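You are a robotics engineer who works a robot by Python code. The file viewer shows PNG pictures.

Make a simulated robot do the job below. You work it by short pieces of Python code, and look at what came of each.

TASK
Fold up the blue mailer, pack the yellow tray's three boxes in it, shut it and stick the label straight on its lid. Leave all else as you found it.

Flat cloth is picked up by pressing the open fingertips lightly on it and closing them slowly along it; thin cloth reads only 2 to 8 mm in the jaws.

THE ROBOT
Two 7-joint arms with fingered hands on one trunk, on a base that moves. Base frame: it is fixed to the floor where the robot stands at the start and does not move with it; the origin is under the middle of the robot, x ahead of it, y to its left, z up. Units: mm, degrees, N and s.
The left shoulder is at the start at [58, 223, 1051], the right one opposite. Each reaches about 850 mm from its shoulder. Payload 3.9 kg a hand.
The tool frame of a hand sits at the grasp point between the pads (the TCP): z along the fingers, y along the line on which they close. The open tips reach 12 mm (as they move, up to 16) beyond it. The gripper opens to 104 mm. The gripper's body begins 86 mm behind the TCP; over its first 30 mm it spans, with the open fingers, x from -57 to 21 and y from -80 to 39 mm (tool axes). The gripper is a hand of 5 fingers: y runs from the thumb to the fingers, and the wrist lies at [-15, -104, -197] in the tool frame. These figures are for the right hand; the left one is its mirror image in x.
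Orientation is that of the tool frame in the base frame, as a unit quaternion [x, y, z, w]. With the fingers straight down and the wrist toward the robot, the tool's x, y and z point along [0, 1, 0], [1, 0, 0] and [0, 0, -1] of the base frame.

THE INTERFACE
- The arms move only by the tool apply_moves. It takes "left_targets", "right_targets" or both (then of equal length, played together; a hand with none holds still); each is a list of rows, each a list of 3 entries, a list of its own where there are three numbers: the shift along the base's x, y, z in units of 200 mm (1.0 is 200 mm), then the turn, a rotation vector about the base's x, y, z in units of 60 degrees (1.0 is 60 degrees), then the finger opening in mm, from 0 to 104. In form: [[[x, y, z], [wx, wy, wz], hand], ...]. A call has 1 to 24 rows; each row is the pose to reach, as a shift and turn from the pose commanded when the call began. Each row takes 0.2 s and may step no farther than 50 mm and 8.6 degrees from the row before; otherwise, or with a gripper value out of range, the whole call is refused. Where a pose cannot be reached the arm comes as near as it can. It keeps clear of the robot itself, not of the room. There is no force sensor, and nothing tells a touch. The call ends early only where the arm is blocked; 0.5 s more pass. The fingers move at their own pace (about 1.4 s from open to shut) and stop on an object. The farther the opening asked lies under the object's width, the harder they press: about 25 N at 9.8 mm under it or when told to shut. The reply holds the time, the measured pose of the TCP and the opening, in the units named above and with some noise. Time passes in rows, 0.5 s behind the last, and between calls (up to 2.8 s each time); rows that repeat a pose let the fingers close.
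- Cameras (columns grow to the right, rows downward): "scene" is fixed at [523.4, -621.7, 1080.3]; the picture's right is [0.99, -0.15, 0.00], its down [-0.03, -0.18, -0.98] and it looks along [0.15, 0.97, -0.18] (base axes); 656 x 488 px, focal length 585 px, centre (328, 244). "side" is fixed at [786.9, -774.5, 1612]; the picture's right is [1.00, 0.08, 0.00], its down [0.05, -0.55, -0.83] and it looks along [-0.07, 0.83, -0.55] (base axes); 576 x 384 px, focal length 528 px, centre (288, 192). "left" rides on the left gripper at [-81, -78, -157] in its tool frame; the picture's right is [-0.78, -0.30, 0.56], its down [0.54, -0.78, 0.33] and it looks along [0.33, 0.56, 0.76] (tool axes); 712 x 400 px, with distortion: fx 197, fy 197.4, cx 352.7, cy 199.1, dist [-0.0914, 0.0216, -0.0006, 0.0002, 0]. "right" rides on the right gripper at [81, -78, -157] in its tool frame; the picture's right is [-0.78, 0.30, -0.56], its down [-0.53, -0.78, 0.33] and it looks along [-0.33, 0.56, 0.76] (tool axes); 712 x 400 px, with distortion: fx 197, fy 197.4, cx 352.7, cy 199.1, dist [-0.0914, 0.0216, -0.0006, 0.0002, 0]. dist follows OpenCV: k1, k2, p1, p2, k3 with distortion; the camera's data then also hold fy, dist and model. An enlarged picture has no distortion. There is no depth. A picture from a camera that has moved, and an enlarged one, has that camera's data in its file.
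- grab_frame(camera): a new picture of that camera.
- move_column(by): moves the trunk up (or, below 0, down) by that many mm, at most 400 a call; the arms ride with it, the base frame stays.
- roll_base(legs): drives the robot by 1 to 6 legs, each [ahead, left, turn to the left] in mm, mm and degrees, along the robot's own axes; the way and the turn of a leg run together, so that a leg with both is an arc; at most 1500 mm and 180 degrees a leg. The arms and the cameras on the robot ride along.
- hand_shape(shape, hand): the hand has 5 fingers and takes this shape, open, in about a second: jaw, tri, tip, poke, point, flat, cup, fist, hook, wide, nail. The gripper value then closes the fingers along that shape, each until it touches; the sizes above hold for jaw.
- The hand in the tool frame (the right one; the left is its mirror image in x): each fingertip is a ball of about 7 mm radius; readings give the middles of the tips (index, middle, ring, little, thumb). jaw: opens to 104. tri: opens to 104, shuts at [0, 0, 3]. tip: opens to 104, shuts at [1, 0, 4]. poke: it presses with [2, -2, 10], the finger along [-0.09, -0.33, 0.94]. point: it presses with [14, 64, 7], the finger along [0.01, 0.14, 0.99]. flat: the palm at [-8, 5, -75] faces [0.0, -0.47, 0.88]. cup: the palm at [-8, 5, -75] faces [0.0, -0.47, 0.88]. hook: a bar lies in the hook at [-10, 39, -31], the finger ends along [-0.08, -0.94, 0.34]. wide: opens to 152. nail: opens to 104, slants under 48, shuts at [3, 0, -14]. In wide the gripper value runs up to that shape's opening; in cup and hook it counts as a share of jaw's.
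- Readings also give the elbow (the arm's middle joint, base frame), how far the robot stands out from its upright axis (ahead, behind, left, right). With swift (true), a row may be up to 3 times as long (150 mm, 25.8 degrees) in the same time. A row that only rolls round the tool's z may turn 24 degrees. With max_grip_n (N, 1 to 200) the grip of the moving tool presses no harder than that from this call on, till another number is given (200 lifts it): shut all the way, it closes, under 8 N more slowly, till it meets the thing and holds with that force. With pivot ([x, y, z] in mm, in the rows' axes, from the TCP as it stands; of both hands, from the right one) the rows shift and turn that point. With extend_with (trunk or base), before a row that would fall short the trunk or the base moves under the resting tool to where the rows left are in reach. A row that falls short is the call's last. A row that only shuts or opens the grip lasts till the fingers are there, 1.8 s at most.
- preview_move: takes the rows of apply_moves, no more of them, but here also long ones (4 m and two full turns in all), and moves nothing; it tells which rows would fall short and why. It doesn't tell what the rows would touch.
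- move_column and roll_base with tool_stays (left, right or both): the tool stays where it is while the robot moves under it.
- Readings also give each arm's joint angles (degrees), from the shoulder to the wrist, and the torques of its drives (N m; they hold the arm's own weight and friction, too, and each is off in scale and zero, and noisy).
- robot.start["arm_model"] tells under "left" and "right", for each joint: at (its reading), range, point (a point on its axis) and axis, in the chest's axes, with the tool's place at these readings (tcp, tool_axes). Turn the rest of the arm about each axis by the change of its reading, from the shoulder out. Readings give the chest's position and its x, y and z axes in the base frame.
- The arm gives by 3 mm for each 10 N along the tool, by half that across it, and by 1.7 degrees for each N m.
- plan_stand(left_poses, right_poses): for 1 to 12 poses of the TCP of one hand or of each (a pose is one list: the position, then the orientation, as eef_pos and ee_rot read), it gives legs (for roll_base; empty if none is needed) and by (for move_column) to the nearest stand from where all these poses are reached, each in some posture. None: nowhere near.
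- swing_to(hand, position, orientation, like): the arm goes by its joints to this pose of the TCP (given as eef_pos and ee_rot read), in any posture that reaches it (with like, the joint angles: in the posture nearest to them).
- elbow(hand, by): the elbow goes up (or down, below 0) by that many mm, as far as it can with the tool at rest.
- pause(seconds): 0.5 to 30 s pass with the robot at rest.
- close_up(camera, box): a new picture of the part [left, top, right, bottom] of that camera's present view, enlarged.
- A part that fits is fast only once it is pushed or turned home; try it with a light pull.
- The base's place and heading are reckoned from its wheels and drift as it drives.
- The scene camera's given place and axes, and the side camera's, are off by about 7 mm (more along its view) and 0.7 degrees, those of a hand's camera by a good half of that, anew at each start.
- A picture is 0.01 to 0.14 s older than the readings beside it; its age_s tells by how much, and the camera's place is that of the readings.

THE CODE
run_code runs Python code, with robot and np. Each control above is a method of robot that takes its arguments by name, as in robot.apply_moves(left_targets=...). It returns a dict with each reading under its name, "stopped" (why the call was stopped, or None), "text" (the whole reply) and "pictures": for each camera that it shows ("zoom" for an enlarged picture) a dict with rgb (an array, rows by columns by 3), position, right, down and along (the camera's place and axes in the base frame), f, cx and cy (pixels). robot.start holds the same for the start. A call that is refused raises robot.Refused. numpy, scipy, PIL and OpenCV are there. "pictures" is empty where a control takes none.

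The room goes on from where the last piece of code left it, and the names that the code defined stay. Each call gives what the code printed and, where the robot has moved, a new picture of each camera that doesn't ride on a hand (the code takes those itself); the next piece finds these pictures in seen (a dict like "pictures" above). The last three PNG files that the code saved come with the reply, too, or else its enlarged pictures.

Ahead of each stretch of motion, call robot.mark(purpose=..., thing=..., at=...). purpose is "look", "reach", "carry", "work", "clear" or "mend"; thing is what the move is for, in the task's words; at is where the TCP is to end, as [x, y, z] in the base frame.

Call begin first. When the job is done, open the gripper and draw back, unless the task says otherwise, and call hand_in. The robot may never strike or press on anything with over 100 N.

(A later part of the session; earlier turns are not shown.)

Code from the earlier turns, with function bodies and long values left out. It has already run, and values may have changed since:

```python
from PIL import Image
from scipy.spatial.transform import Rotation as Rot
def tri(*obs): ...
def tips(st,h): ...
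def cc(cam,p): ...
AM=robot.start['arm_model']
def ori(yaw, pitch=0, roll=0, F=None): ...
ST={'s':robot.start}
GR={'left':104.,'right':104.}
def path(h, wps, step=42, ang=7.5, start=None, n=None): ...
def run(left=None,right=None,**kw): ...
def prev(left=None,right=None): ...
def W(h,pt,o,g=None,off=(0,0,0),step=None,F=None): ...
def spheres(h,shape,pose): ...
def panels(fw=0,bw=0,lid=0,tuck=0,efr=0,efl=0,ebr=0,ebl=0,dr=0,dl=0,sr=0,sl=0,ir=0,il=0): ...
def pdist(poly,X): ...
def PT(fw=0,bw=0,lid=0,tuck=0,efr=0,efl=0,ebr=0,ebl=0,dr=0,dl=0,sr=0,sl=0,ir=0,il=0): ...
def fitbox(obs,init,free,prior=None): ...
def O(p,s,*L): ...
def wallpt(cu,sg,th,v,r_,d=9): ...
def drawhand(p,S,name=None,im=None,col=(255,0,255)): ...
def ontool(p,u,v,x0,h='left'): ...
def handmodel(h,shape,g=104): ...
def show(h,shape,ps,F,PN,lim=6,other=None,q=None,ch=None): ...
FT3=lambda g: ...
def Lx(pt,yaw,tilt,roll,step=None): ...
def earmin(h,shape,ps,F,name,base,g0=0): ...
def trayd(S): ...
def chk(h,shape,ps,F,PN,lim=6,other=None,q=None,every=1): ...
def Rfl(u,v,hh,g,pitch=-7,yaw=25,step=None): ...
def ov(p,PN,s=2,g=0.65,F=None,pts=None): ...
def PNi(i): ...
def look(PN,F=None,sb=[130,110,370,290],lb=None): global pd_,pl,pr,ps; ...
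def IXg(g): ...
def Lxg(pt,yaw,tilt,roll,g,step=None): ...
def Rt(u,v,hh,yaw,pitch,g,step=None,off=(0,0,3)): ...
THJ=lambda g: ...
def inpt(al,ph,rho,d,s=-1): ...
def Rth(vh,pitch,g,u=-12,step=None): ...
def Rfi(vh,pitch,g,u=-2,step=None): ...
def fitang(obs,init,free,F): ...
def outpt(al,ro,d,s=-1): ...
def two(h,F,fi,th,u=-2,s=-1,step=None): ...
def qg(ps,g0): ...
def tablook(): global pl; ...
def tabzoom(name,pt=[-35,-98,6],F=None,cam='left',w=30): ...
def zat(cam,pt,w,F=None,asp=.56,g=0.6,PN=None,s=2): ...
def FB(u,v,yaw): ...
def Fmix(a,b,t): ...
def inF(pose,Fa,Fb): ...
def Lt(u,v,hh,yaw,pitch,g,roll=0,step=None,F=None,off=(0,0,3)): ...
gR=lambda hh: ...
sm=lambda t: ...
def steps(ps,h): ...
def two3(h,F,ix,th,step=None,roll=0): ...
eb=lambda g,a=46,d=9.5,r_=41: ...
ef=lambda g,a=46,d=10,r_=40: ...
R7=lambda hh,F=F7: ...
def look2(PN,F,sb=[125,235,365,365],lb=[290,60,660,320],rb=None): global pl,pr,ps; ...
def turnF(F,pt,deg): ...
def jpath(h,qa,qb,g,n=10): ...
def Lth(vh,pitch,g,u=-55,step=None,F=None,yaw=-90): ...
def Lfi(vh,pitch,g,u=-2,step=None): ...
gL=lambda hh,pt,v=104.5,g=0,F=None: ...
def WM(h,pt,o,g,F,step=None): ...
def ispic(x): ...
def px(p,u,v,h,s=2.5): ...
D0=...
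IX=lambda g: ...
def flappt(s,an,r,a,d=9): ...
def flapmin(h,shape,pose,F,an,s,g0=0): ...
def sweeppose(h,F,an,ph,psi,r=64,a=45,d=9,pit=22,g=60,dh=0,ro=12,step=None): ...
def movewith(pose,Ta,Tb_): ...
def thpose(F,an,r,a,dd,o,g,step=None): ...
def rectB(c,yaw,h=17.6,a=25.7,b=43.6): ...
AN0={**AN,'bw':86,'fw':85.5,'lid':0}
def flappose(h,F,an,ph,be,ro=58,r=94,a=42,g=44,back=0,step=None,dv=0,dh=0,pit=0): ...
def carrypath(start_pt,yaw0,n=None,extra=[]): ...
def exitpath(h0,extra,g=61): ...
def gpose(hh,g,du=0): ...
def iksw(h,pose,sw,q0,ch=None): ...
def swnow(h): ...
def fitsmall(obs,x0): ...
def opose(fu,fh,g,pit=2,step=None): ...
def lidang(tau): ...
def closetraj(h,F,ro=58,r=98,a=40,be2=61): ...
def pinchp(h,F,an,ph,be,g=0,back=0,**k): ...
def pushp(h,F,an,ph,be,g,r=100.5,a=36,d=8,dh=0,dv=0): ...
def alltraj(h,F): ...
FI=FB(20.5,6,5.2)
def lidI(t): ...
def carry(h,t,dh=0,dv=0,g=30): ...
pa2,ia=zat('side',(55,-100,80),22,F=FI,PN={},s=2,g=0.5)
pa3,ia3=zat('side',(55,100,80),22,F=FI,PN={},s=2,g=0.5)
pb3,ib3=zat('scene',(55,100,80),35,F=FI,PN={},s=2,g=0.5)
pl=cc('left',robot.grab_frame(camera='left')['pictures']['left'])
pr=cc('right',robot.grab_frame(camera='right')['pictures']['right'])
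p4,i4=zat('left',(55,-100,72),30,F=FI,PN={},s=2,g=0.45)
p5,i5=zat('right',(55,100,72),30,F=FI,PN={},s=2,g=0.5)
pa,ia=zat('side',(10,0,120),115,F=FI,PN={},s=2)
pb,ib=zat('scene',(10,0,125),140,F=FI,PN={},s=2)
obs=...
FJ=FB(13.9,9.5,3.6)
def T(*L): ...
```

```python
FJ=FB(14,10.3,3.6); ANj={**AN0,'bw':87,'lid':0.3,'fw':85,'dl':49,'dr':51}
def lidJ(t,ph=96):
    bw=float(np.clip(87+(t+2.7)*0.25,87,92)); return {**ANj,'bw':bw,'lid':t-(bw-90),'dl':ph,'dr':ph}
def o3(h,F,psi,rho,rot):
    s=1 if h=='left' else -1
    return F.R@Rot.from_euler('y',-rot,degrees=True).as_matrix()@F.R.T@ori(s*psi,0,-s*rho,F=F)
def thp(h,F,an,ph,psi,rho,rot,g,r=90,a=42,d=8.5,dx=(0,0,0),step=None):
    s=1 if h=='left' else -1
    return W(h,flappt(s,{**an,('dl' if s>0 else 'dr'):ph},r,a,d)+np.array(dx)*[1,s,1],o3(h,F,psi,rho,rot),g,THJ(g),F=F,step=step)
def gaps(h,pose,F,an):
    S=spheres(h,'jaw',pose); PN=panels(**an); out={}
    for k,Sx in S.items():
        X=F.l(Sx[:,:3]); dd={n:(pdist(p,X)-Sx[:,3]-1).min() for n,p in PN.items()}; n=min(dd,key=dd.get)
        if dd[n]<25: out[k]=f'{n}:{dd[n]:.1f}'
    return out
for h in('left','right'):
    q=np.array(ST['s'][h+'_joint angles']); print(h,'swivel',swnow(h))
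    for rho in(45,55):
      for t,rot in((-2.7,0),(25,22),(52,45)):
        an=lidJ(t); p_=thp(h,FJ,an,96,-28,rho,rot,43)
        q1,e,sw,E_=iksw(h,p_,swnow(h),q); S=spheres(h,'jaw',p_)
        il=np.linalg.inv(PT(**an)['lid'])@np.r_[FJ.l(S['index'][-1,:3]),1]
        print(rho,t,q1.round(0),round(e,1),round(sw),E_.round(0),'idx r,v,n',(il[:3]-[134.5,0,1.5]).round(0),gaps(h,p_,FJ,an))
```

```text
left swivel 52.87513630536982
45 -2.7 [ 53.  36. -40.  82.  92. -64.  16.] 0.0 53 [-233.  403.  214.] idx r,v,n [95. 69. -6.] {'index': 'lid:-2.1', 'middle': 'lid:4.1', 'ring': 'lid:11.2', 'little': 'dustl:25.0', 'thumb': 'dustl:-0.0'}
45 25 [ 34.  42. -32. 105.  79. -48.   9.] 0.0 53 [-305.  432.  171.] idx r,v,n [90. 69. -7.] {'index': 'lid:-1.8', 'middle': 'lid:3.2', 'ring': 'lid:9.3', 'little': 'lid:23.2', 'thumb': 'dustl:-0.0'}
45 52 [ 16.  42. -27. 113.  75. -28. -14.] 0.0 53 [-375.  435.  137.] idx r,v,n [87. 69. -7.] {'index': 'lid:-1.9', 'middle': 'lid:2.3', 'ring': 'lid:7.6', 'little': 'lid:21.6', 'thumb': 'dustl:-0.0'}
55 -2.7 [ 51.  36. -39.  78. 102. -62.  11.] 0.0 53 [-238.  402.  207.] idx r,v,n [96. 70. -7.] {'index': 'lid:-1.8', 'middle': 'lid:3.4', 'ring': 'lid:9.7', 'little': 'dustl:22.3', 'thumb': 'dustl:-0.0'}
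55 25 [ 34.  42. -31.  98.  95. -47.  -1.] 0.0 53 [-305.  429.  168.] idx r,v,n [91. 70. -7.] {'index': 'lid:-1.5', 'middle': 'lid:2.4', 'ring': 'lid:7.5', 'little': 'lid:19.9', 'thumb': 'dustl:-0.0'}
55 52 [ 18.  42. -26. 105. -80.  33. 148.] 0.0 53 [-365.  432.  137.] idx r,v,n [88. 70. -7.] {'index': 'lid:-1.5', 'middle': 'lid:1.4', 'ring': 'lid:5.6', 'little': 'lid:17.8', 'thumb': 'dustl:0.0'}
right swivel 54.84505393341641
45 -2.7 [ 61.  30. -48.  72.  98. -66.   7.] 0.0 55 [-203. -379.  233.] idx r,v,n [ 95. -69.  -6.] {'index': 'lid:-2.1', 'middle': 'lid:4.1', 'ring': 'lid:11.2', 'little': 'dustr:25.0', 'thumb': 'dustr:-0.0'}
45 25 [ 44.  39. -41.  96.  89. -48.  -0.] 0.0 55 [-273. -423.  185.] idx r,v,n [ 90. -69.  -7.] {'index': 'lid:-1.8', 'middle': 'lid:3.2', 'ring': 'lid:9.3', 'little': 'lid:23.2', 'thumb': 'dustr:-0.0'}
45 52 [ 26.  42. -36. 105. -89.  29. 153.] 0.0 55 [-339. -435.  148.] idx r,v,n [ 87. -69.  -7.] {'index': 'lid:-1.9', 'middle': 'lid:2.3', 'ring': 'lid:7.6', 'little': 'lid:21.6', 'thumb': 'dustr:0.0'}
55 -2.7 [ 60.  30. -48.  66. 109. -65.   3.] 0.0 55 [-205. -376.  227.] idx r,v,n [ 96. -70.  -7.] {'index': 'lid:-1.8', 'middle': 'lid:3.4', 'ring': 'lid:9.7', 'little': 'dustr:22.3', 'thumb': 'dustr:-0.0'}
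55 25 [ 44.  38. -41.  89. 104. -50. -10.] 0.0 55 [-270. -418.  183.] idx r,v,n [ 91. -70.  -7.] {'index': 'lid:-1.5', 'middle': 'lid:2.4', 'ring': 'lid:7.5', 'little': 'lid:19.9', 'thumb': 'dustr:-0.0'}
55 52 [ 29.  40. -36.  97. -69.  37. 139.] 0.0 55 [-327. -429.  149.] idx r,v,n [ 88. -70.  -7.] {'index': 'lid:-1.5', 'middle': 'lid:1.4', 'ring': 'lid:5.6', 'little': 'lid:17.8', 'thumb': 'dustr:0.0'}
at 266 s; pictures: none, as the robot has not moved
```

```python
PSI,RHO,G3=-22,47,41
def plan3(h):
    s=1 if h=='left' else -1
    def tw(pt,psi,rho,g,step=None): return W(h,(pt[0],s*pt[1],pt[2]),o3(h,FJ,psi,rho,0),g,THJ(g),F=FJ,step=step)
    a=path(h,[tw((-30,122,148),30,54,38),tw((5,153,156),10,51,G3),tw((38,154,160),-10,48,G3),thp(h,FJ,ANj,52,PSI+2,RHO,0,G3,a=50,d=12,step=16)],n=9)
    b=[thp(h,FJ,ANj,ph,PSI,RHO,0,G3,a=a_,d=d_) for ph,a_,d_ in((59,48,10),(68,46,9.5),(77,44.5,9),(86,43,8.5),(93,42,8.5),(98,42,8.5))]
    return qg(a+b,GR[h])
phs=[50]*9+[59,68,77,86,93,98]
PL3={h:plan3(h) for h in('left','right')}
for h in('left','right'):
    ps=PL3[h]; print(h,len(ps),steps(ps,h)); q=np.array(ST['s'][h+'_joint angles']); sw0=swnow(h)
    for i,p_ in enumerate(ps):
        q,e,sw,E_=iksw(h,p_,sw0,q); S=spheres(h,'jaw',p_)
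        print(i,p_[2],q.round(0),round(e,1),FJ.l(S['thumb'][-1,:3]).round(0),FJ.l(S['index'][-1,:3]).round(0),gaps(h,p_,FJ,{**ANj,'dl':phs[i],'dr':phs[i]}),round(trayd(S)))
prev(PL3['left'],PL3['right'])
```

```text
left 15 (np.float64(35.74101342944586), np.float64(7.027952165095184))
0 34.4 [ 23.  43. -39. 133.   3. -71. 118.] 0.0 [-34. 103. 146.] [  9. 128. 149.] {'index': 'dustl:9.5', 'middle': 'dustl:16.3'} 180
1 38.2 [ 18.  45. -28. 130.  16. -62. 105.] 0.0 [-29. 125. 149.] [ 21. 147. 152.] {'index': 'dustl:5.7', 'middle': 'dustl:15.3'} 168
2 38.2 [ 18.  46. -23. 125.  30. -56.  91.] 0.0 [-17. 140. 152.] [ 35. 155. 155.] {'index': 'dustl:11.9', 'middle': 'dustl:20.9'} 157
3 38.2 [ 22.  47. -21. 119.  44. -53.  76.] 0.0 [ -3. 150. 154.] [ 51. 159. 158.] {'index': 'dustl:23.0'} 145
4 38.2 [ 26.  47. -22. 112.  57. -52.  63.] 0.0 [ 10. 154. 157.] [ 64. 156. 160.] {'thumb': 'dustl:18.6'} 136
5 38.2 [ 32.  46. -25. 105.  68. -53.  50.] 0.0 [ 24. 155. 158.] [ 78. 151. 162.] {'thumb': 'dustl:12.3'} 127
6 38.2 [ 38.  45. -28.  97.  77. -55.  38.] 0.0 [ 35. 154. 160.] [ 88. 144. 163.] {'thumb': 'dustl:11.6'} 120
7 38.2 [ 44.  43. -31.  90.  85. -58.  28.] 0.0 [ 41. 151. 160.] [ 93. 134. 163.] {'thumb': 'dustl:11.3'} 117
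8 38.2 [ 49.  40. -35.  85.  90. -61.  20.] 0.0 [ 44. 137. 160.] [ 93. 114. 163.] {'index': 'dustl:15.7', 'thumb': 'dustl:2.2'} 119
9 38.2 [ 49.  40. -36.  84.  91. -62.  18.] 0.0 [ 40. 130. 161.] [ 88. 105. 164.] {'index': 'dustl:6.6', 'middle': 'lid:17.2', 'thumb': 'dustl:1.7'} 123
10 38.2 [ 49.  40. -36.  85.  90. -61.  20.] 0.0 [ 37. 123. 161.] [ 85.  98. 164.] {'index': 'lid:1.5', 'middle': 'lid:10.1', 'ring': 'lid:23.0', 'thumb': 'dustl:1.0'} 126
11 38.2 [ 49.  39. -37.  86.  89. -61.  21.] 0.0 [ 35. 116. 161.] [ 83.  91. 164.] {'index': 'lid:-0.7', 'middle': 'dustl:4.8', 'ring': 'dustl:16.2', 'thumb': 'dustl:0.3'} 130
12 38.2 [ 49.  39. -37.  87.  89. -60.  22.] 0.0 [ 34. 108. 161.] [ 82.  83. 164.] {'index': 'lid:-1.7', 'middle': 'lid:3.2', 'ring': 'lid:11.2', 'thumb': 'dustl:-0.4'} 133
13 38.2 [ 50.  38. -38.  87.  88. -60.  23.] 0.0 [ 34. 103. 161.] [ 82.  78. 164.] {'index': 'lid:-1.8', 'middle': 'lid:3.1', 'ring': 'dustl:9.3', 'thumb': 'dustl:-0.6'} 135
14 38.2 [ 50.  38. -38.  87.  88. -60.  23.] 0.0 [ 33. 100. 161.] [ 81.  74. 164.] {'index': 'lid:-2.2', 'middle': 'lid:2.8', 'ring': 'lid:8.4', 'little': 'lid:24.1', 'thumb': 'dustl:-0.7'} 137
right 15 (np.float64(34.83618512653626), np.float64(6.651768065059785))
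0 35.7 [ 28.  44. -39. 127.  16. -60. 108.] 0.0 [ -32. -114.  147.] [  14. -137.  150.] {'index': 'dustr:6.9', 'middle': 'dustr:14.1'} 365
1 35.7 [ 27.  45. -33. 122.  29. -54.  94.] 0.0 [ -23. -131.  150.] [  25. -149.  154.] {'index': 'dustr:6.3', 'middle': 'dustr:16.1'} 373
2 39.6 [ 29.  46. -31. 116.  43. -50.  79.] 0.0 [ -13. -142.  153.] [  41. -156.  156.] {'index': 'dustr:15.3', 'middle': 'dustr:23.4'} 375
3 39.6 [ 34.  45. -31. 109.  56. -49.  65.] 0.0 [   0. -151.  155.] [  55. -158.  159.] {'thumb': 'dustr:24.8'} 374
4 39.6 [ 39.  44. -33. 102.  68. -50.  51.] 0.0 [  12. -155.  157.] [  68. -156.  161.] {'thumb': 'dustr:17.8'} 369
5 39.6 [ 44.  43. -36.  94.  78. -52.  39.] 0.0 [  26. -156.  159.] [  81. -151.  162.] {'thumb': 'dustr:12.9'} 363
6 39.6 [ 50.  40. -39.  86.  86. -55.  28.] 0.0 [  36. -155.  160.] [  90. -143.  163.] {'thumb': 'dustr:12.3'} 354
7 39.6 [ 54.  38. -42.  80.  93. -59.  18.] 0.0 [  40. -151.  160.] [  93. -133.  163.] {'thumb': 'dustr:10.2'} 344
8 39.6 [ 58.  35. -45.  74.  97. -62.  11.] 0.0 [  43. -137.  160.] [  94. -114.  164.] {'index': 'dustr:16.1', 'thumb': 'dustr:2.0'} 327
9 39.6 [ 58.  34. -45.  73.  98. -63.  10.] 0.0 [  39. -131.  161.] [  89. -105.  164.] {'index': 'dustr:7.1', 'middle': 'lid:17.5', 'thumb': 'dustr:1.6'} 321
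10 39.6 [ 58.  34. -45.  75.  97. -63.  11.] 0.0 [  36. -123.  161.] [ 86. -98. 164.] {'index': 'dustr:2.2', 'middle': 'lid:10.5', 'ring': 'dustr:23.2', 'thumb': 'dustr:1.0'} 315
11 39.6 [ 58.  33. -46.  76.  96. -62.  12.] 0.0 [  34. -116.  161.] [ 83. -90. 164.] {'index': 'lid:-0.1', 'middle': 'dustr:5.3', 'ring': 'dustr:16.5', 'thumb': 'dustr:0.4'} 309
12 39.6 [ 58.  33. -46.  76.  96. -62.  13.] 0.0 [  33. -109.  161.] [ 82. -83. 164.] {'index': 'lid:-1.1', 'middle': 'lid:3.9', 'ring': 'lid:11.7', 'thumb': 'dustr:-0.2'} 303
13 39.6 [ 58.  33. -46.  77.  95. -61.  14.] 0.0 [  33. -104.  161.] [ 82. -78. 164.] {'index': 'lid:-1.1', 'middle': 'lid:3.8', 'ring': 'dustr:9.8', 'thumb': 'dustr:-0.3'} 298
14 39.6 [ 58.  32. -46.  77.  95. -61.  14.] 0.0 [  33. -100.  161.] [ 82. -74. 164.] {'index': 'lid:-1.5', 'middle': 'lid:3.4', 'ring': 'lid:9.0', 'little': 'dustr:24.5', 'thumb': 'dustr:-0.3'} 295
rows 15 every row is in reach
left fingertips at the last pose, as now bent (base frame): [[603.0, 300.0, 984.0], [604.0, 311.0, 971.0], [605.0, 325.0, 962.0], [606.0, 345.0, 960.0], [559.0, 304.0, 980.0]]
right fingertips at the last pose, as now bent (base frame): [[663.0, 158.0, 985.0], [672.0, 149.0, 973.0], [681.0, 140.0, 964.0], [696.0, 128.0, 961.0], [634.0, 122.0, 981.0]]
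at 266 s; pictures: scene, side
```

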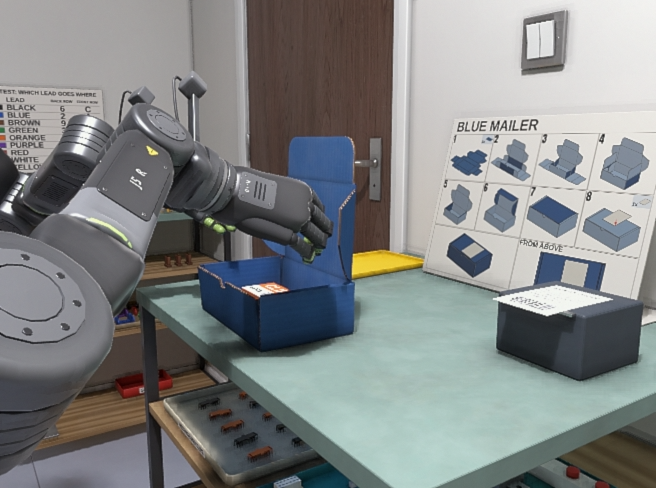

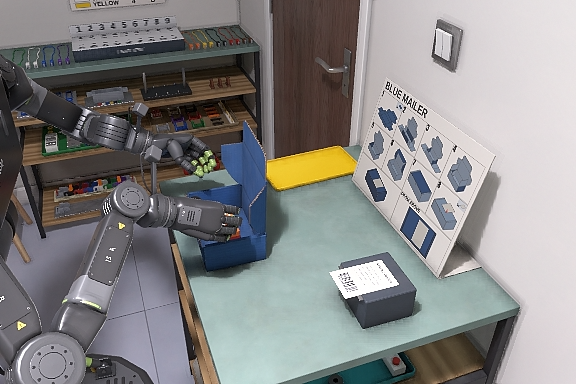

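```python
G3=44
def plan3(h):
    s=1 if h=='left' else -1
    def tw(pt,psi,rho,g,step=None): return W(h,(pt[0],s*pt[1],pt[2]),o3(h,FJ,psi,rho,0),g,THJ(g),F=FJ,step=step)
    a=path(h,[tw((-36,124,148),29,54,G3),tw((3,153,156),10,51,G3),tw((37,154,160),-10,48,G3),thp(h,FJ,ANj,52,PSI+2,RHO,0,G3,a=50,d=12,step=16)],n=9)
    b=[thp(h,FJ,ANj,ph,PSI,RHO,0,G3,a=a_,d=d_) for ph,a_,d_ in((59,48,10),(68,46,9.5),(77,44.5,9),(86,43,8.5),(93,42,8.5),(98,42,8.5))]
    ps=a+b
    return [(p[0],p[1],37 if i==0 else G3) for i,p in enumerate(ps)]
PL3={h:plan3(h) for h in('left','right')}
for h in('left','right'):
    print(h,steps(PL3[h],h),[gaps(h,PL3[h][i],FJ,ANj) for i in(0,1,2,8)])
robot.mark(purpose='mend',thing='blue mailer dust flaps',at=PL3['right'][-1][0].tolist())
r=run(PL3['left'],PL3['right'])
for h in('left','right'): print(h,FJ.l(tips(r,h)).round(1))
ANc={**ANj,'dl':95,'dr':95}
pa,ia=zat('side',(20,0,120),110,F=FJ,PN=panels(**ANc),s=2)
pb,ib=zat('scene',(20,0,130),130,F=FJ,PN=panels(**ANc),s=2)
pl=cc('left',robot.grab_frame(camera='left')['pictures']['left']); pr=cc('right',robot.grab_frame(camera='right')['pictures']['right'])
Image.fromarray(ia).save('a.png');Image.fromarray(ib).save('b.png')
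Image.fromarray(np.vstack([ov(pl,panels(**ANc),s=2,F=FJ),ov(pr,panels(**ANc),s=2,F=FJ)])).save('c.png')
```

```text
left (np.float64(35.35105542342866), np.float64(7.051277319456997)) [{'index': 'dustl:11.9', 'middle': 'dustl:18.5'}, {'index': 'dustl:8.9', 'middle': 'dustl:18.4'}, {'index': 'dustl:12.5', 'middle': 'dustl:21.8'}, {'index': 'dustl:18.1', 'thumb': 'dustl:0.9'}]
right (np.float64(34.48692387317224), np.float64(6.674835693467424)) [{'index': 'dustr:9.1', 'middle': 'dustr:16.4'}, {'index': 'dustr:9.9', 'middle': 'dustr:19.7'}, {'index': 'dustr:16.6'}, {'index': 'lid:18.1', 'thumb': 'dustr:2.6'}]
rows 15
left tcp [ 69.8 105.7 162. ] err [ 1.1  1.6 -0.2] rot [0.  0.3 0.3] grip 43.8 q [64, 47, -64, 88, 103, -45, 23] elb [-240.  445.  271.]
right tcp [ 81.1 -76.8 163.6] err [ 1.1 -0.9  1.4] rot [0.1 0.1 0.2] grip 44.9 q [65, 37, -60, 77, 106, -54, 12] elb [-210. -409.  258.]
left [[ 86.5  75.5 163.1]
 [ 90.3  84.6 150.8]
 [ 96.3  97.7 141.2]
 [105.2 115.3 139. ]
 [ 33.  100.9 159.6]]
right [[  85.5  -73.2  165.5]
 [  88.9  -84.5  152.7]
 [  95.9  -96.5  144.1]
 [ 105.3 -112.9  140.4]
 [  33.2 -101.9  160.8]]
at 270 s; pictures: scene, side, a.png, b.png, c.png
```

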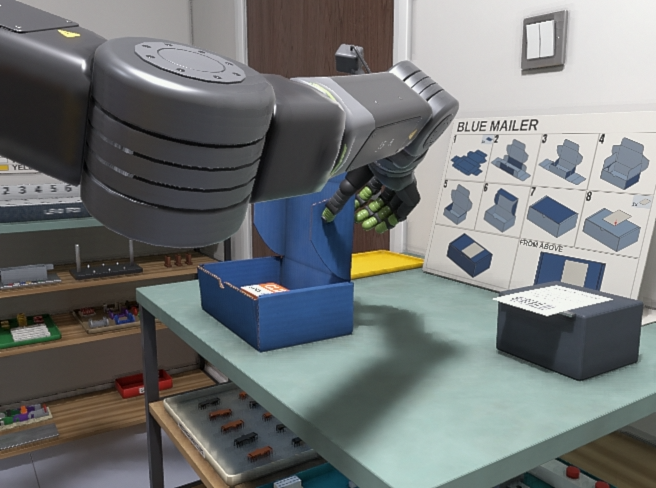

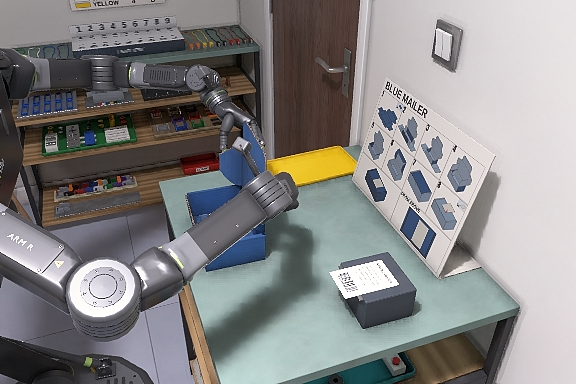

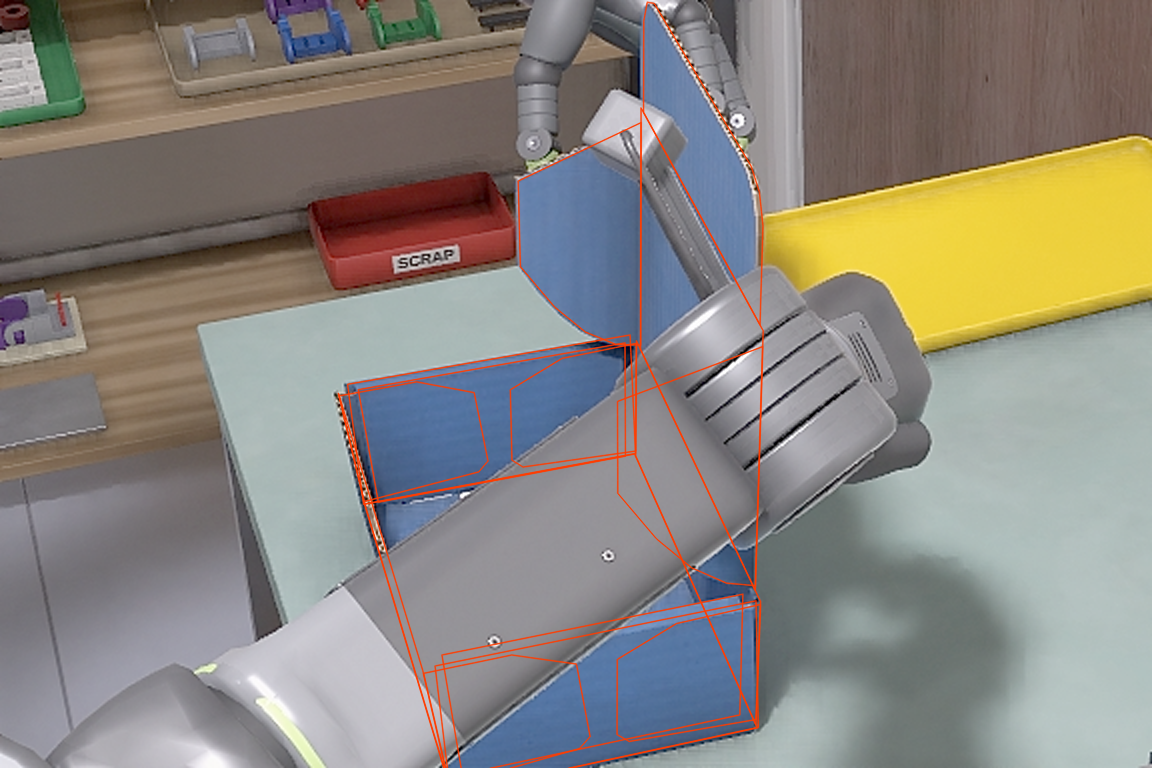

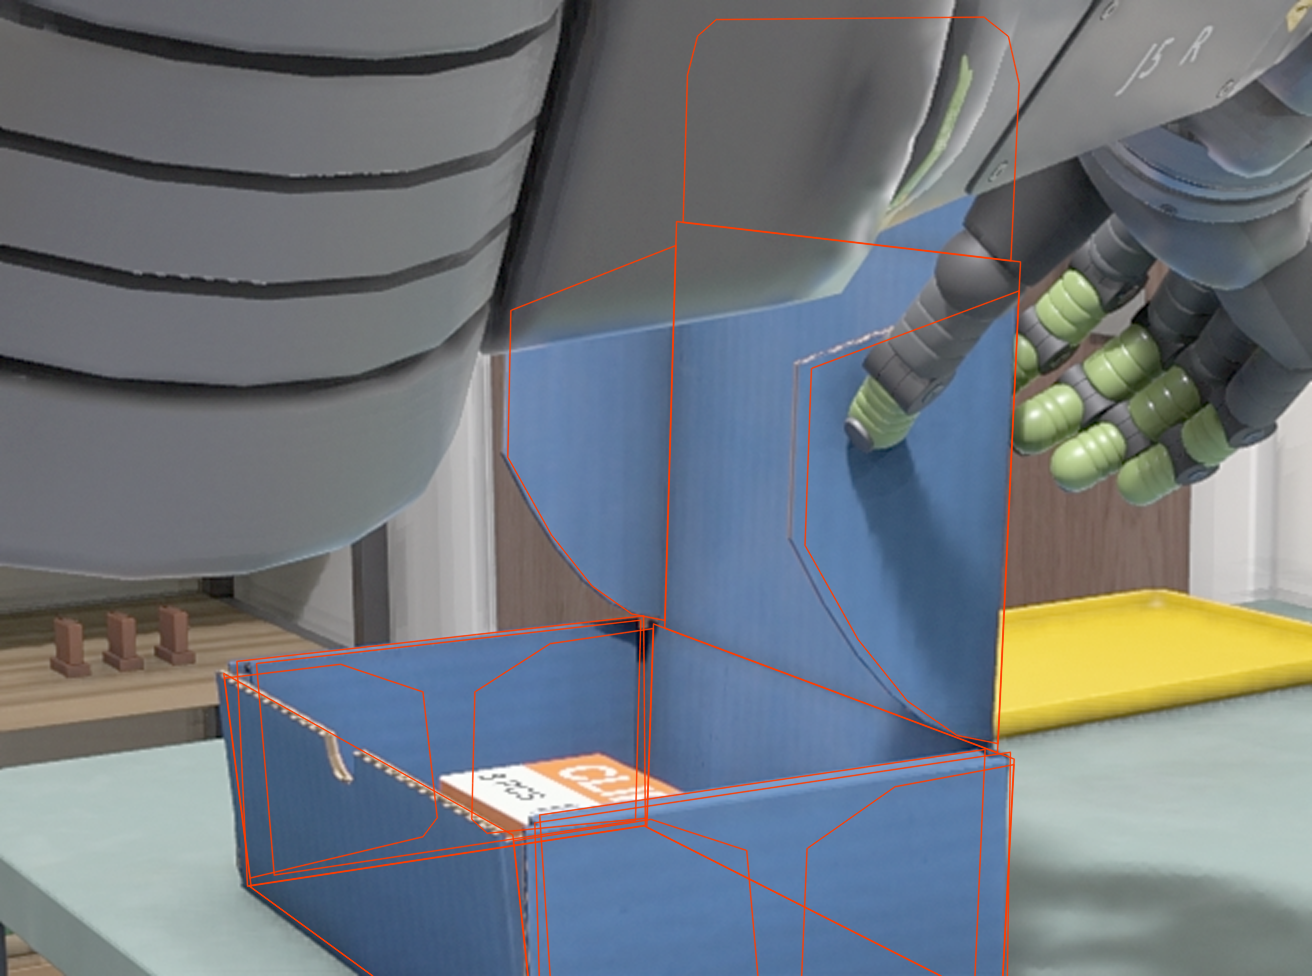

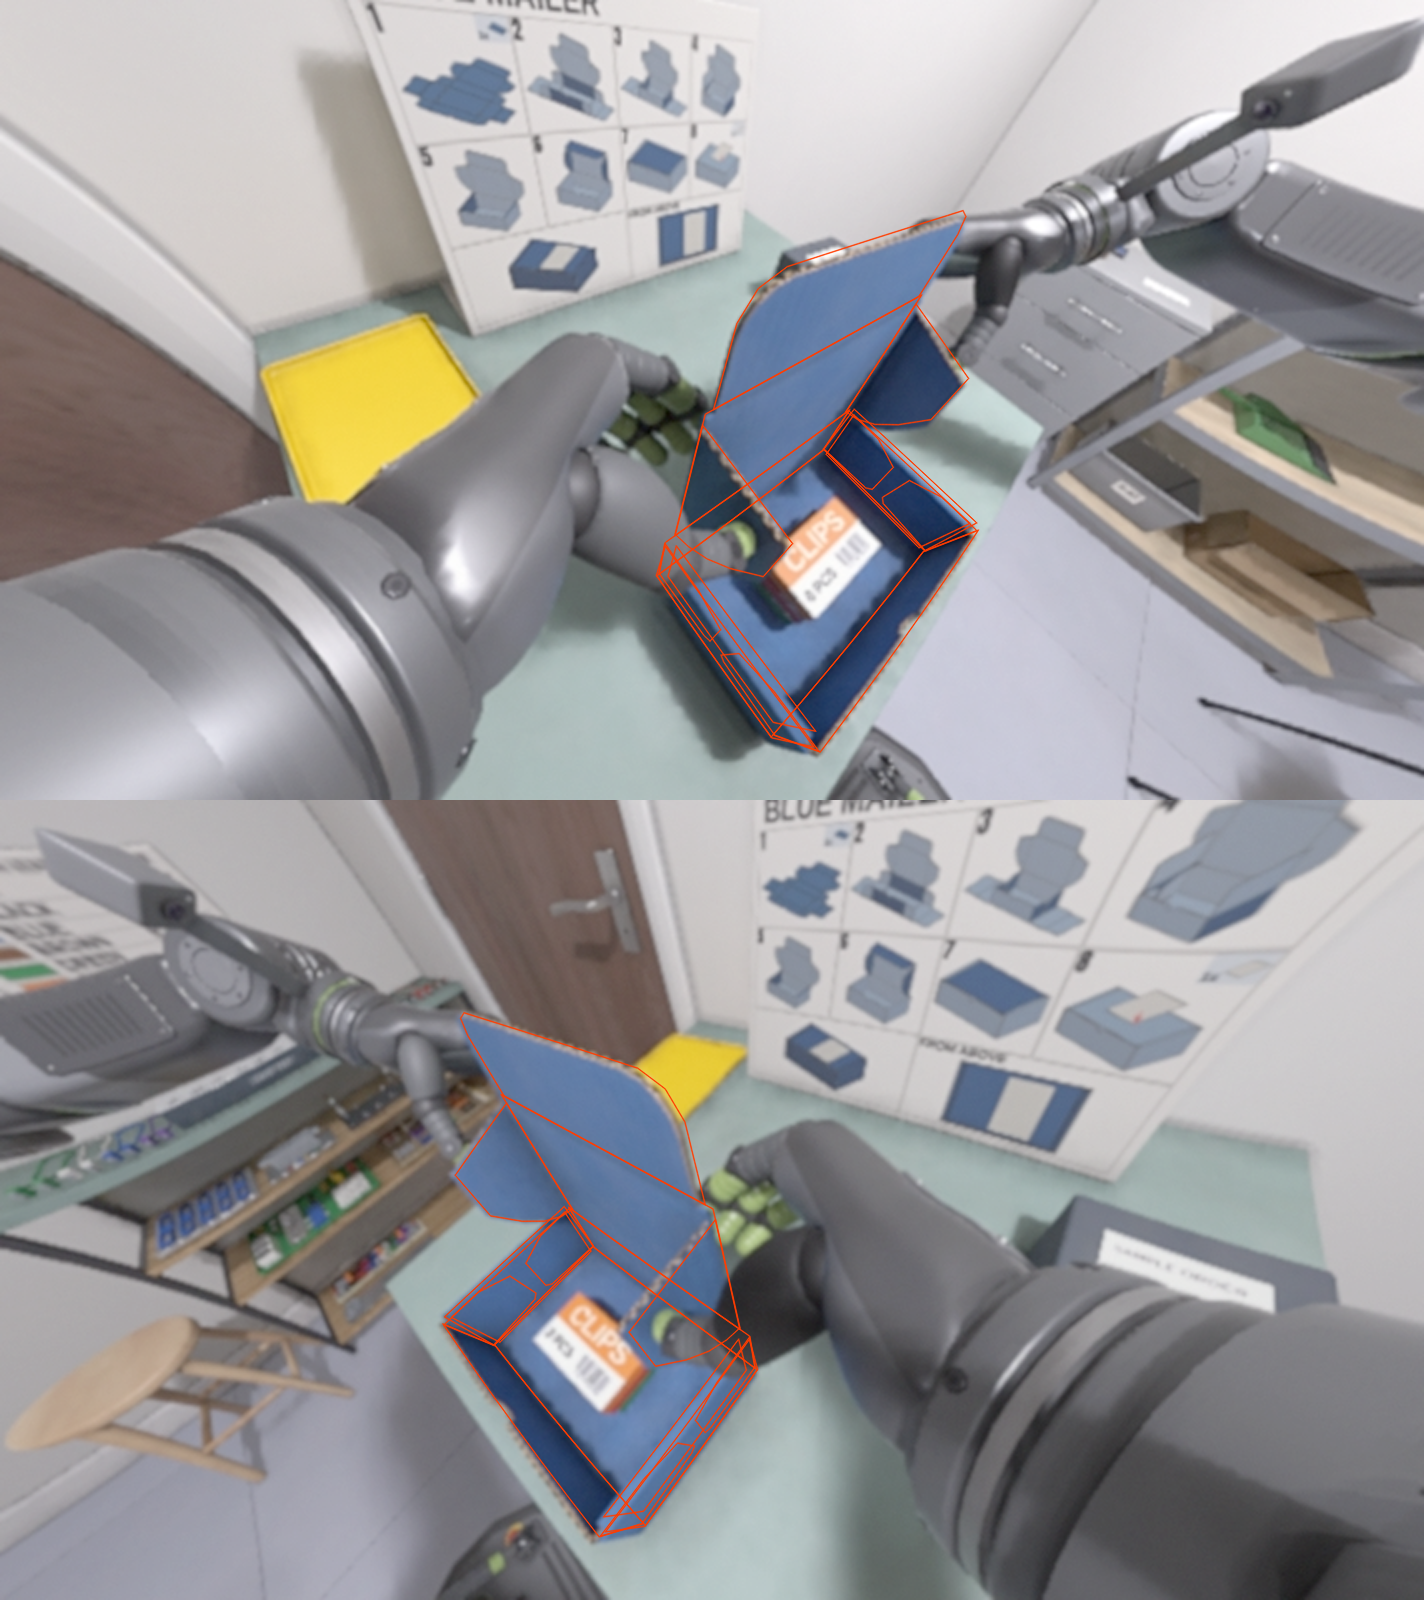

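```python
print(FJ.l(pl['position']),FJ.l(pr['position']))
TT=[3,9,16,23,30,37,43,48,52]
for k in(1.0,0.75):
  for h in('left','right'):
    q=np.array(ST['s'][h+'_joint angles']); sw0=swnow(h); print(k,h,sw0)
    for t in TT[1::2]+[52]:
        an=lidJ(t,98); p_=thp(h,FJ,an,98,PSI,RHO,k*(t+2.7),G3)
        q,e,sw,E_=iksw(h,p_,sw0,q); S=spheres(h,'jaw',p_)
        print(t,q.round(0),round(e,1),E_.round(0),FJ.l(S['thumb'][-1,:3]).round(0),FJ.l(S['index'][-1,:3]).round(0),gaps(h,p_,FJ,an))
```

```text
[ 15.9 177.9 326.7] [   9.8 -181.   331.8]
1.0 left 73.71796502745917
9 [ 57.  51. -60.  99.  93. -35.  22.] 0.0 [-268.  466.  257.] [ 11. 100. 151.] [ 62.  73. 165.] {'index': 'lid:1.9', 'middle': 'lid:6.8', 'ring': 'lid:12.4', 'thumb': 'dustl:0.0'}
23 [ 46.  55. -55. 108.  80. -24.  21.] 0.0 [-303.  480.  237.] [-10. 100. 135.] [ 37.  73. 161.] {'index': 'lid:1.9', 'middle': 'lid:6.8', 'ring': 'lid:12.4', 'thumb': 'dustl:0.0'}
37 [ 35.  56. -52. 113.  65. -11.  19.] 0.0 [-334.  484.  217.] [-24. 100. 115.] [ 15.  73. 152.] {'index': 'lid:1.9', 'middle': 'lid:6.8', 'ring': 'lid:12.4', 'thumb': 'dustl:-0.0'}
48 [ 27.  55. -50. 113.  44.  -1.  26.] 0.0 [-355.  482.  200.] [-31. 100.  97.] [  0.  73. 141.] {'index': 'lid:1.9', 'middle': 'lid:6.8', 'ring': 'lid:12.4', 'thumb': 'dustl:0.0'}
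52 [ 25.  55. -50. 113.  55.   3.  10.] 0.0 [-361.  481.  194.] [-33. 100.  91.] [ -4.  73. 136.] {'index': 'lid:1.9', 'middle': 'lid:6.8', 'ring': 'lid:12.4', 'thumb': 'dustl:-0.0'}
1.0 right 66.71201208039074
9 [ 57.  42. -57.  90.  99. -43.  10.] 0.0 [-242. -434.  238.] [  11. -100.  151.] [ 62. -73. 165.] {'index': 'lid:1.9', 'middle': 'lid:6.8', 'ring': 'lid:12.4', 'thumb': 'dustr:0.0'}
23 [ 47.  47. -52. 100.  93. -32.   2.] 0.0 [-280. -453.  216.] [ -10. -100.  135.] [ 37. -73. 161.] {'index': 'lid:1.9', 'middle': 'lid:6.8', 'ring': 'lid:12.4', 'thumb': 'dustr:-0.0'}
37 [ 37.  49. -49. 105.  96. -20. -15.] 0.0 [-314. -461.  195.] [ -24. -100.  115.] [ 15. -73. 152.] {'index': 'lid:1.9', 'middle': 'lid:6.8', 'ring': 'lid:12.4', 'thumb': 'dustr:-0.0'}
48 [ 30.  49. -47. 106. 119. -13. -52.] 0.0 [-338. -461.  179.] [ -31. -100.   97.] [  0. -73. 141.] {'index': 'lid:1.9', 'middle': 'lid:6.8', 'ring': 'lid:12.4', 'thumb': 'dustr:-0.0'}
52 [ 28.  48. -47. 106. 137. -12. -73.] 0.0 [-345. -460.  173.] [ -33. -100.   91.] [ -4. -73. 136.] {'index': 'lid:1.9', 'middle': 'lid:6.8', 'ring': 'lid:12.4', 'thumb': 'dustr:-0.0'}
0.75 left 73.71796502745917
9 [ 58.  51. -61.  97.  95. -37.  22.] 0.0 [-264.  463.  258.] [ 11. 100. 151.] [ 63.  73. 163.] {'index': 'lid:2.1', 'middle': 'lid:6.4', 'ring': 'lid:11.5', 'thumb': 'dustl:0.0'}
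23 [ 49.  54. -57. 106.  84. -28.  22.] 0.0 [-294.  476.  242.] [-10. 100. 135.] [ 39.  73. 156.] {'index': 'lid:2.2', 'middle': 'lid:5.7', 'ring': 'lid:10.2', 'little': 'lid:24.7', 'thumb': 'dustl:0.0'}
37 [ 40.  55. -53. 111.  74. -19.  20.] 0.0 [-320.  482.  224.] [-24. 100. 115.] [ 21.  73. 144.] {'index': 'lid:2.1', 'middle': 'lid:4.8', 'ring': 'lid:8.6', 'little': 'lid:23.3', 'thumb': 'dustl:0.0'}
48 [ 33.  56. -51. 112.  66. -11.  16.] 0.0 [-339.  482.  210.] [-31. 100.  97.] [  9.  73. 133.] {'index': 'lid:1.8', 'middle': 'lid:4.0', 'ring': 'lid:7.2', 'little': 'dustl:22.1', 'thumb': 'dustl:0.0'}
52 [ 30.  55. -51. 112.  65.  -8.  14.] 0.0 [-345.  482.  205.] [-33. 100.  91.] [  6.  73. 128.] {'index': 'lid:1.7', 'middle': 'lid:3.6', 'ring': 'lid:6.7', 'little': 'lid:21.6', 'thumb': 'dustl:-0.0'}
0.75 right 66.71201208039074
9 [ 58.  42. -57.  88. 100. -46.  11.] 0.0 [-238. -431.  240.] [  11. -100.  151.] [ 63. -73. 163.] {'index': 'lid:2.1', 'middle': 'lid:6.4', 'ring': 'lid:11.5', 'thumb': 'dustr:-0.0'}
23 [ 50.  46. -54.  98.  94. -36.   7.] 0.0 [-270. -448.  221.] [ -10. -100.  135.] [ 39. -73. 156.] {'index': 'lid:2.2', 'middle': 'lid:5.7', 'ring': 'lid:10.2', 'little': 'lid:24.7', 'thumb': 'dustr:-0.0'}
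37 [ 42.  48. -51. 103.  92. -27.  -3.] 0.0 [-300. -457.  203.] [ -24. -100.  115.] [ 21. -73. 144.] {'index': 'lid:2.1', 'middle': 'lid:4.8', 'ring': 'lid:8.6', 'little': 'lid:23.3', 'thumb': 'dustr:-0.0'}
48 [ 35.  48. -49. 105.  97. -20. -17.] 0.0 [-320. -460.  188.] [ -31. -100.   97.] [  9. -73. 133.] {'index': 'lid:1.8', 'middle': 'lid:4.0', 'ring': 'lid:7.2', 'little': 'dustr:22.1', 'thumb': 'dustr:-0.0'}
52 [ 33.  48. -48. 105. 101. -18. -25.] 0.0 [-327. -460.  183.] [ -33. -100.   91.] [  6. -73. 128.] {'index': 'lid:1.7', 'middle': 'lid:3.6', 'ring': 'lid:6.7', 'little': 'lid:21.6', 'thumb': 'dustr:-0.0'}
at 270 s; pictures: none, as the robot has not moved
```

```python
def closep(h,t,F=None,gap=0.5,ph=98,r=90,k=0.65):
    F=F or FJ; an=lidJ(t,ph); a=42
    for _ in range(3):
        p_=thp(h,F,an,ph,PSI,RHO,k*(t+2.7),G3,a=a,r=r); S=spheres(h,'jaw',p_); Ti=np.linalg.inv(PT(**an)['lid'])
        n=min(-( (Ti@np.r_[F.l(S[f][-1,:3]),1])[2]-1.5) for f in('index','middle'))-8.5
        a+=n-gap
    return p_
CL={h:[closep(h,t) for t in TT] for h in('left','right')}
for h in('left','right'):
    print(h,steps(CL[h],h),[gaps(h,CL[h][i],FJ,lidJ(TT[i],98)) for i in(0,3,8)],FJ.l(spheres(h,'jaw',CL[h][-1])['thumb'][-1,:3]))
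robot.mark(purpose='work',thing='blue mailer lid',at=CL['right'][-1][0].tolist())
r=run(CL['left'][:4],CL['right'][:4])
def look(ANc,F,c=(10,0,110),w=110):
    global pa,pb,pl,pr
    pa,ia=zat('side',c,w,F=F,PN=panels(**ANc) if ANc else {},s=2)
    pb,ib=zat('scene',c,int(w*1.2),F=F,PN=panels(**ANc) if ANc else {},s=2)
    pl=cc('left',robot.grab_frame(camera='left')['pictures']['left']); pr=cc('right',robot.grab_frame(camera='right')['pictures']['right'])
    Image.fromarray(ia).save('a.png');Image.fromarray(ib).save('b.png')
    Image.fromarray(np.vstack([ov(pl,panels(**ANc) if ANc else {},s=2,F=F),ov(pr,panels(**ANc) if ANc else {},s=2,F=F)])).save('c.png')
for h in('left','right'): print(h,FJ.l(tips(r,h)).round(1))
look(lidJ(23,97),FJ)
```

```text
left (np.float64(13.3335780959651), np.float64(4.550000000000006)) [{'index': 'lid:0.5', 'middle': 'lid:5.0', 'ring': 'lid:10.3', 'little': 'lid:24.7', 'thumb': 'dustl:-0.0'}, {'index': 'lid:0.5', 'middle': 'lid:3.5', 'ring': 'lid:7.4', 'little': 'lid:22.2', 'thumb': 'dustl:-0.0'}, {'index': 'lid:0.5', 'middle': 'lid:1.1', 'ring': 'lid:3.2', 'little': 'lid:18.7', 'thumb': 'dustl:-0.0'}] [-32.8 100.   90.4]
right (np.float64(13.333578095965128), np.float64(4.550000000000003)) [{'index': 'lid:0.5', 'middle': 'lid:5.0', 'ring': 'lid:10.3', 'little': 'lid:24.7', 'thumb': 'dustr:-0.0'}, {'index': 'lid:0.5', 'middle': 'lid:3.5', 'ring': 'lid:7.4', 'little': 'lid:22.2', 'thumb': 'dustr:-0.0'}, {'index': 'lid:0.5', 'middle': 'lid:1.1', 'ring': 'lid:3.2', 'little': 'lid:18.7', 'thumb': 'dustr:-0.0'}] [ -32.8 -100.    90.4]
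rows 4
left tcp [ 24.5 101.7 143.2] err [ 0.8  0.7 -0.7] rot [-0.2 -0.   0.3] grip 45.0 q [57, 56, -67, 106, 88, -25, 25] elb [-287.  481.  268.]
right tcp [ 34.8 -78.8 146.1] err [-0.2 -0.3  2.2] rot [-0.1  0.1  0. ] grip 44.9 q [55, 47, -59, 97, 98, -36, 8] elb [-263. -452.  235.]
left [[ 39.6  72.7 152. ]
 [ 46.9  83.5 140.9]
 [ 55.5  96.6 133.4]
 [ 64.6 114.2 134. ]
 [-11.6  99.1 134. ]]
right [[  39.2  -72.4  155.4]
 [  44.6  -83.7  143.6]
 [  53.8  -95.8  137.3]
 [  63.8 -112.3  136.6]
 [ -12.1  -98.8  136.6]]
at 272 s; pictures: scene, side, a.png, b.png, c.png
```

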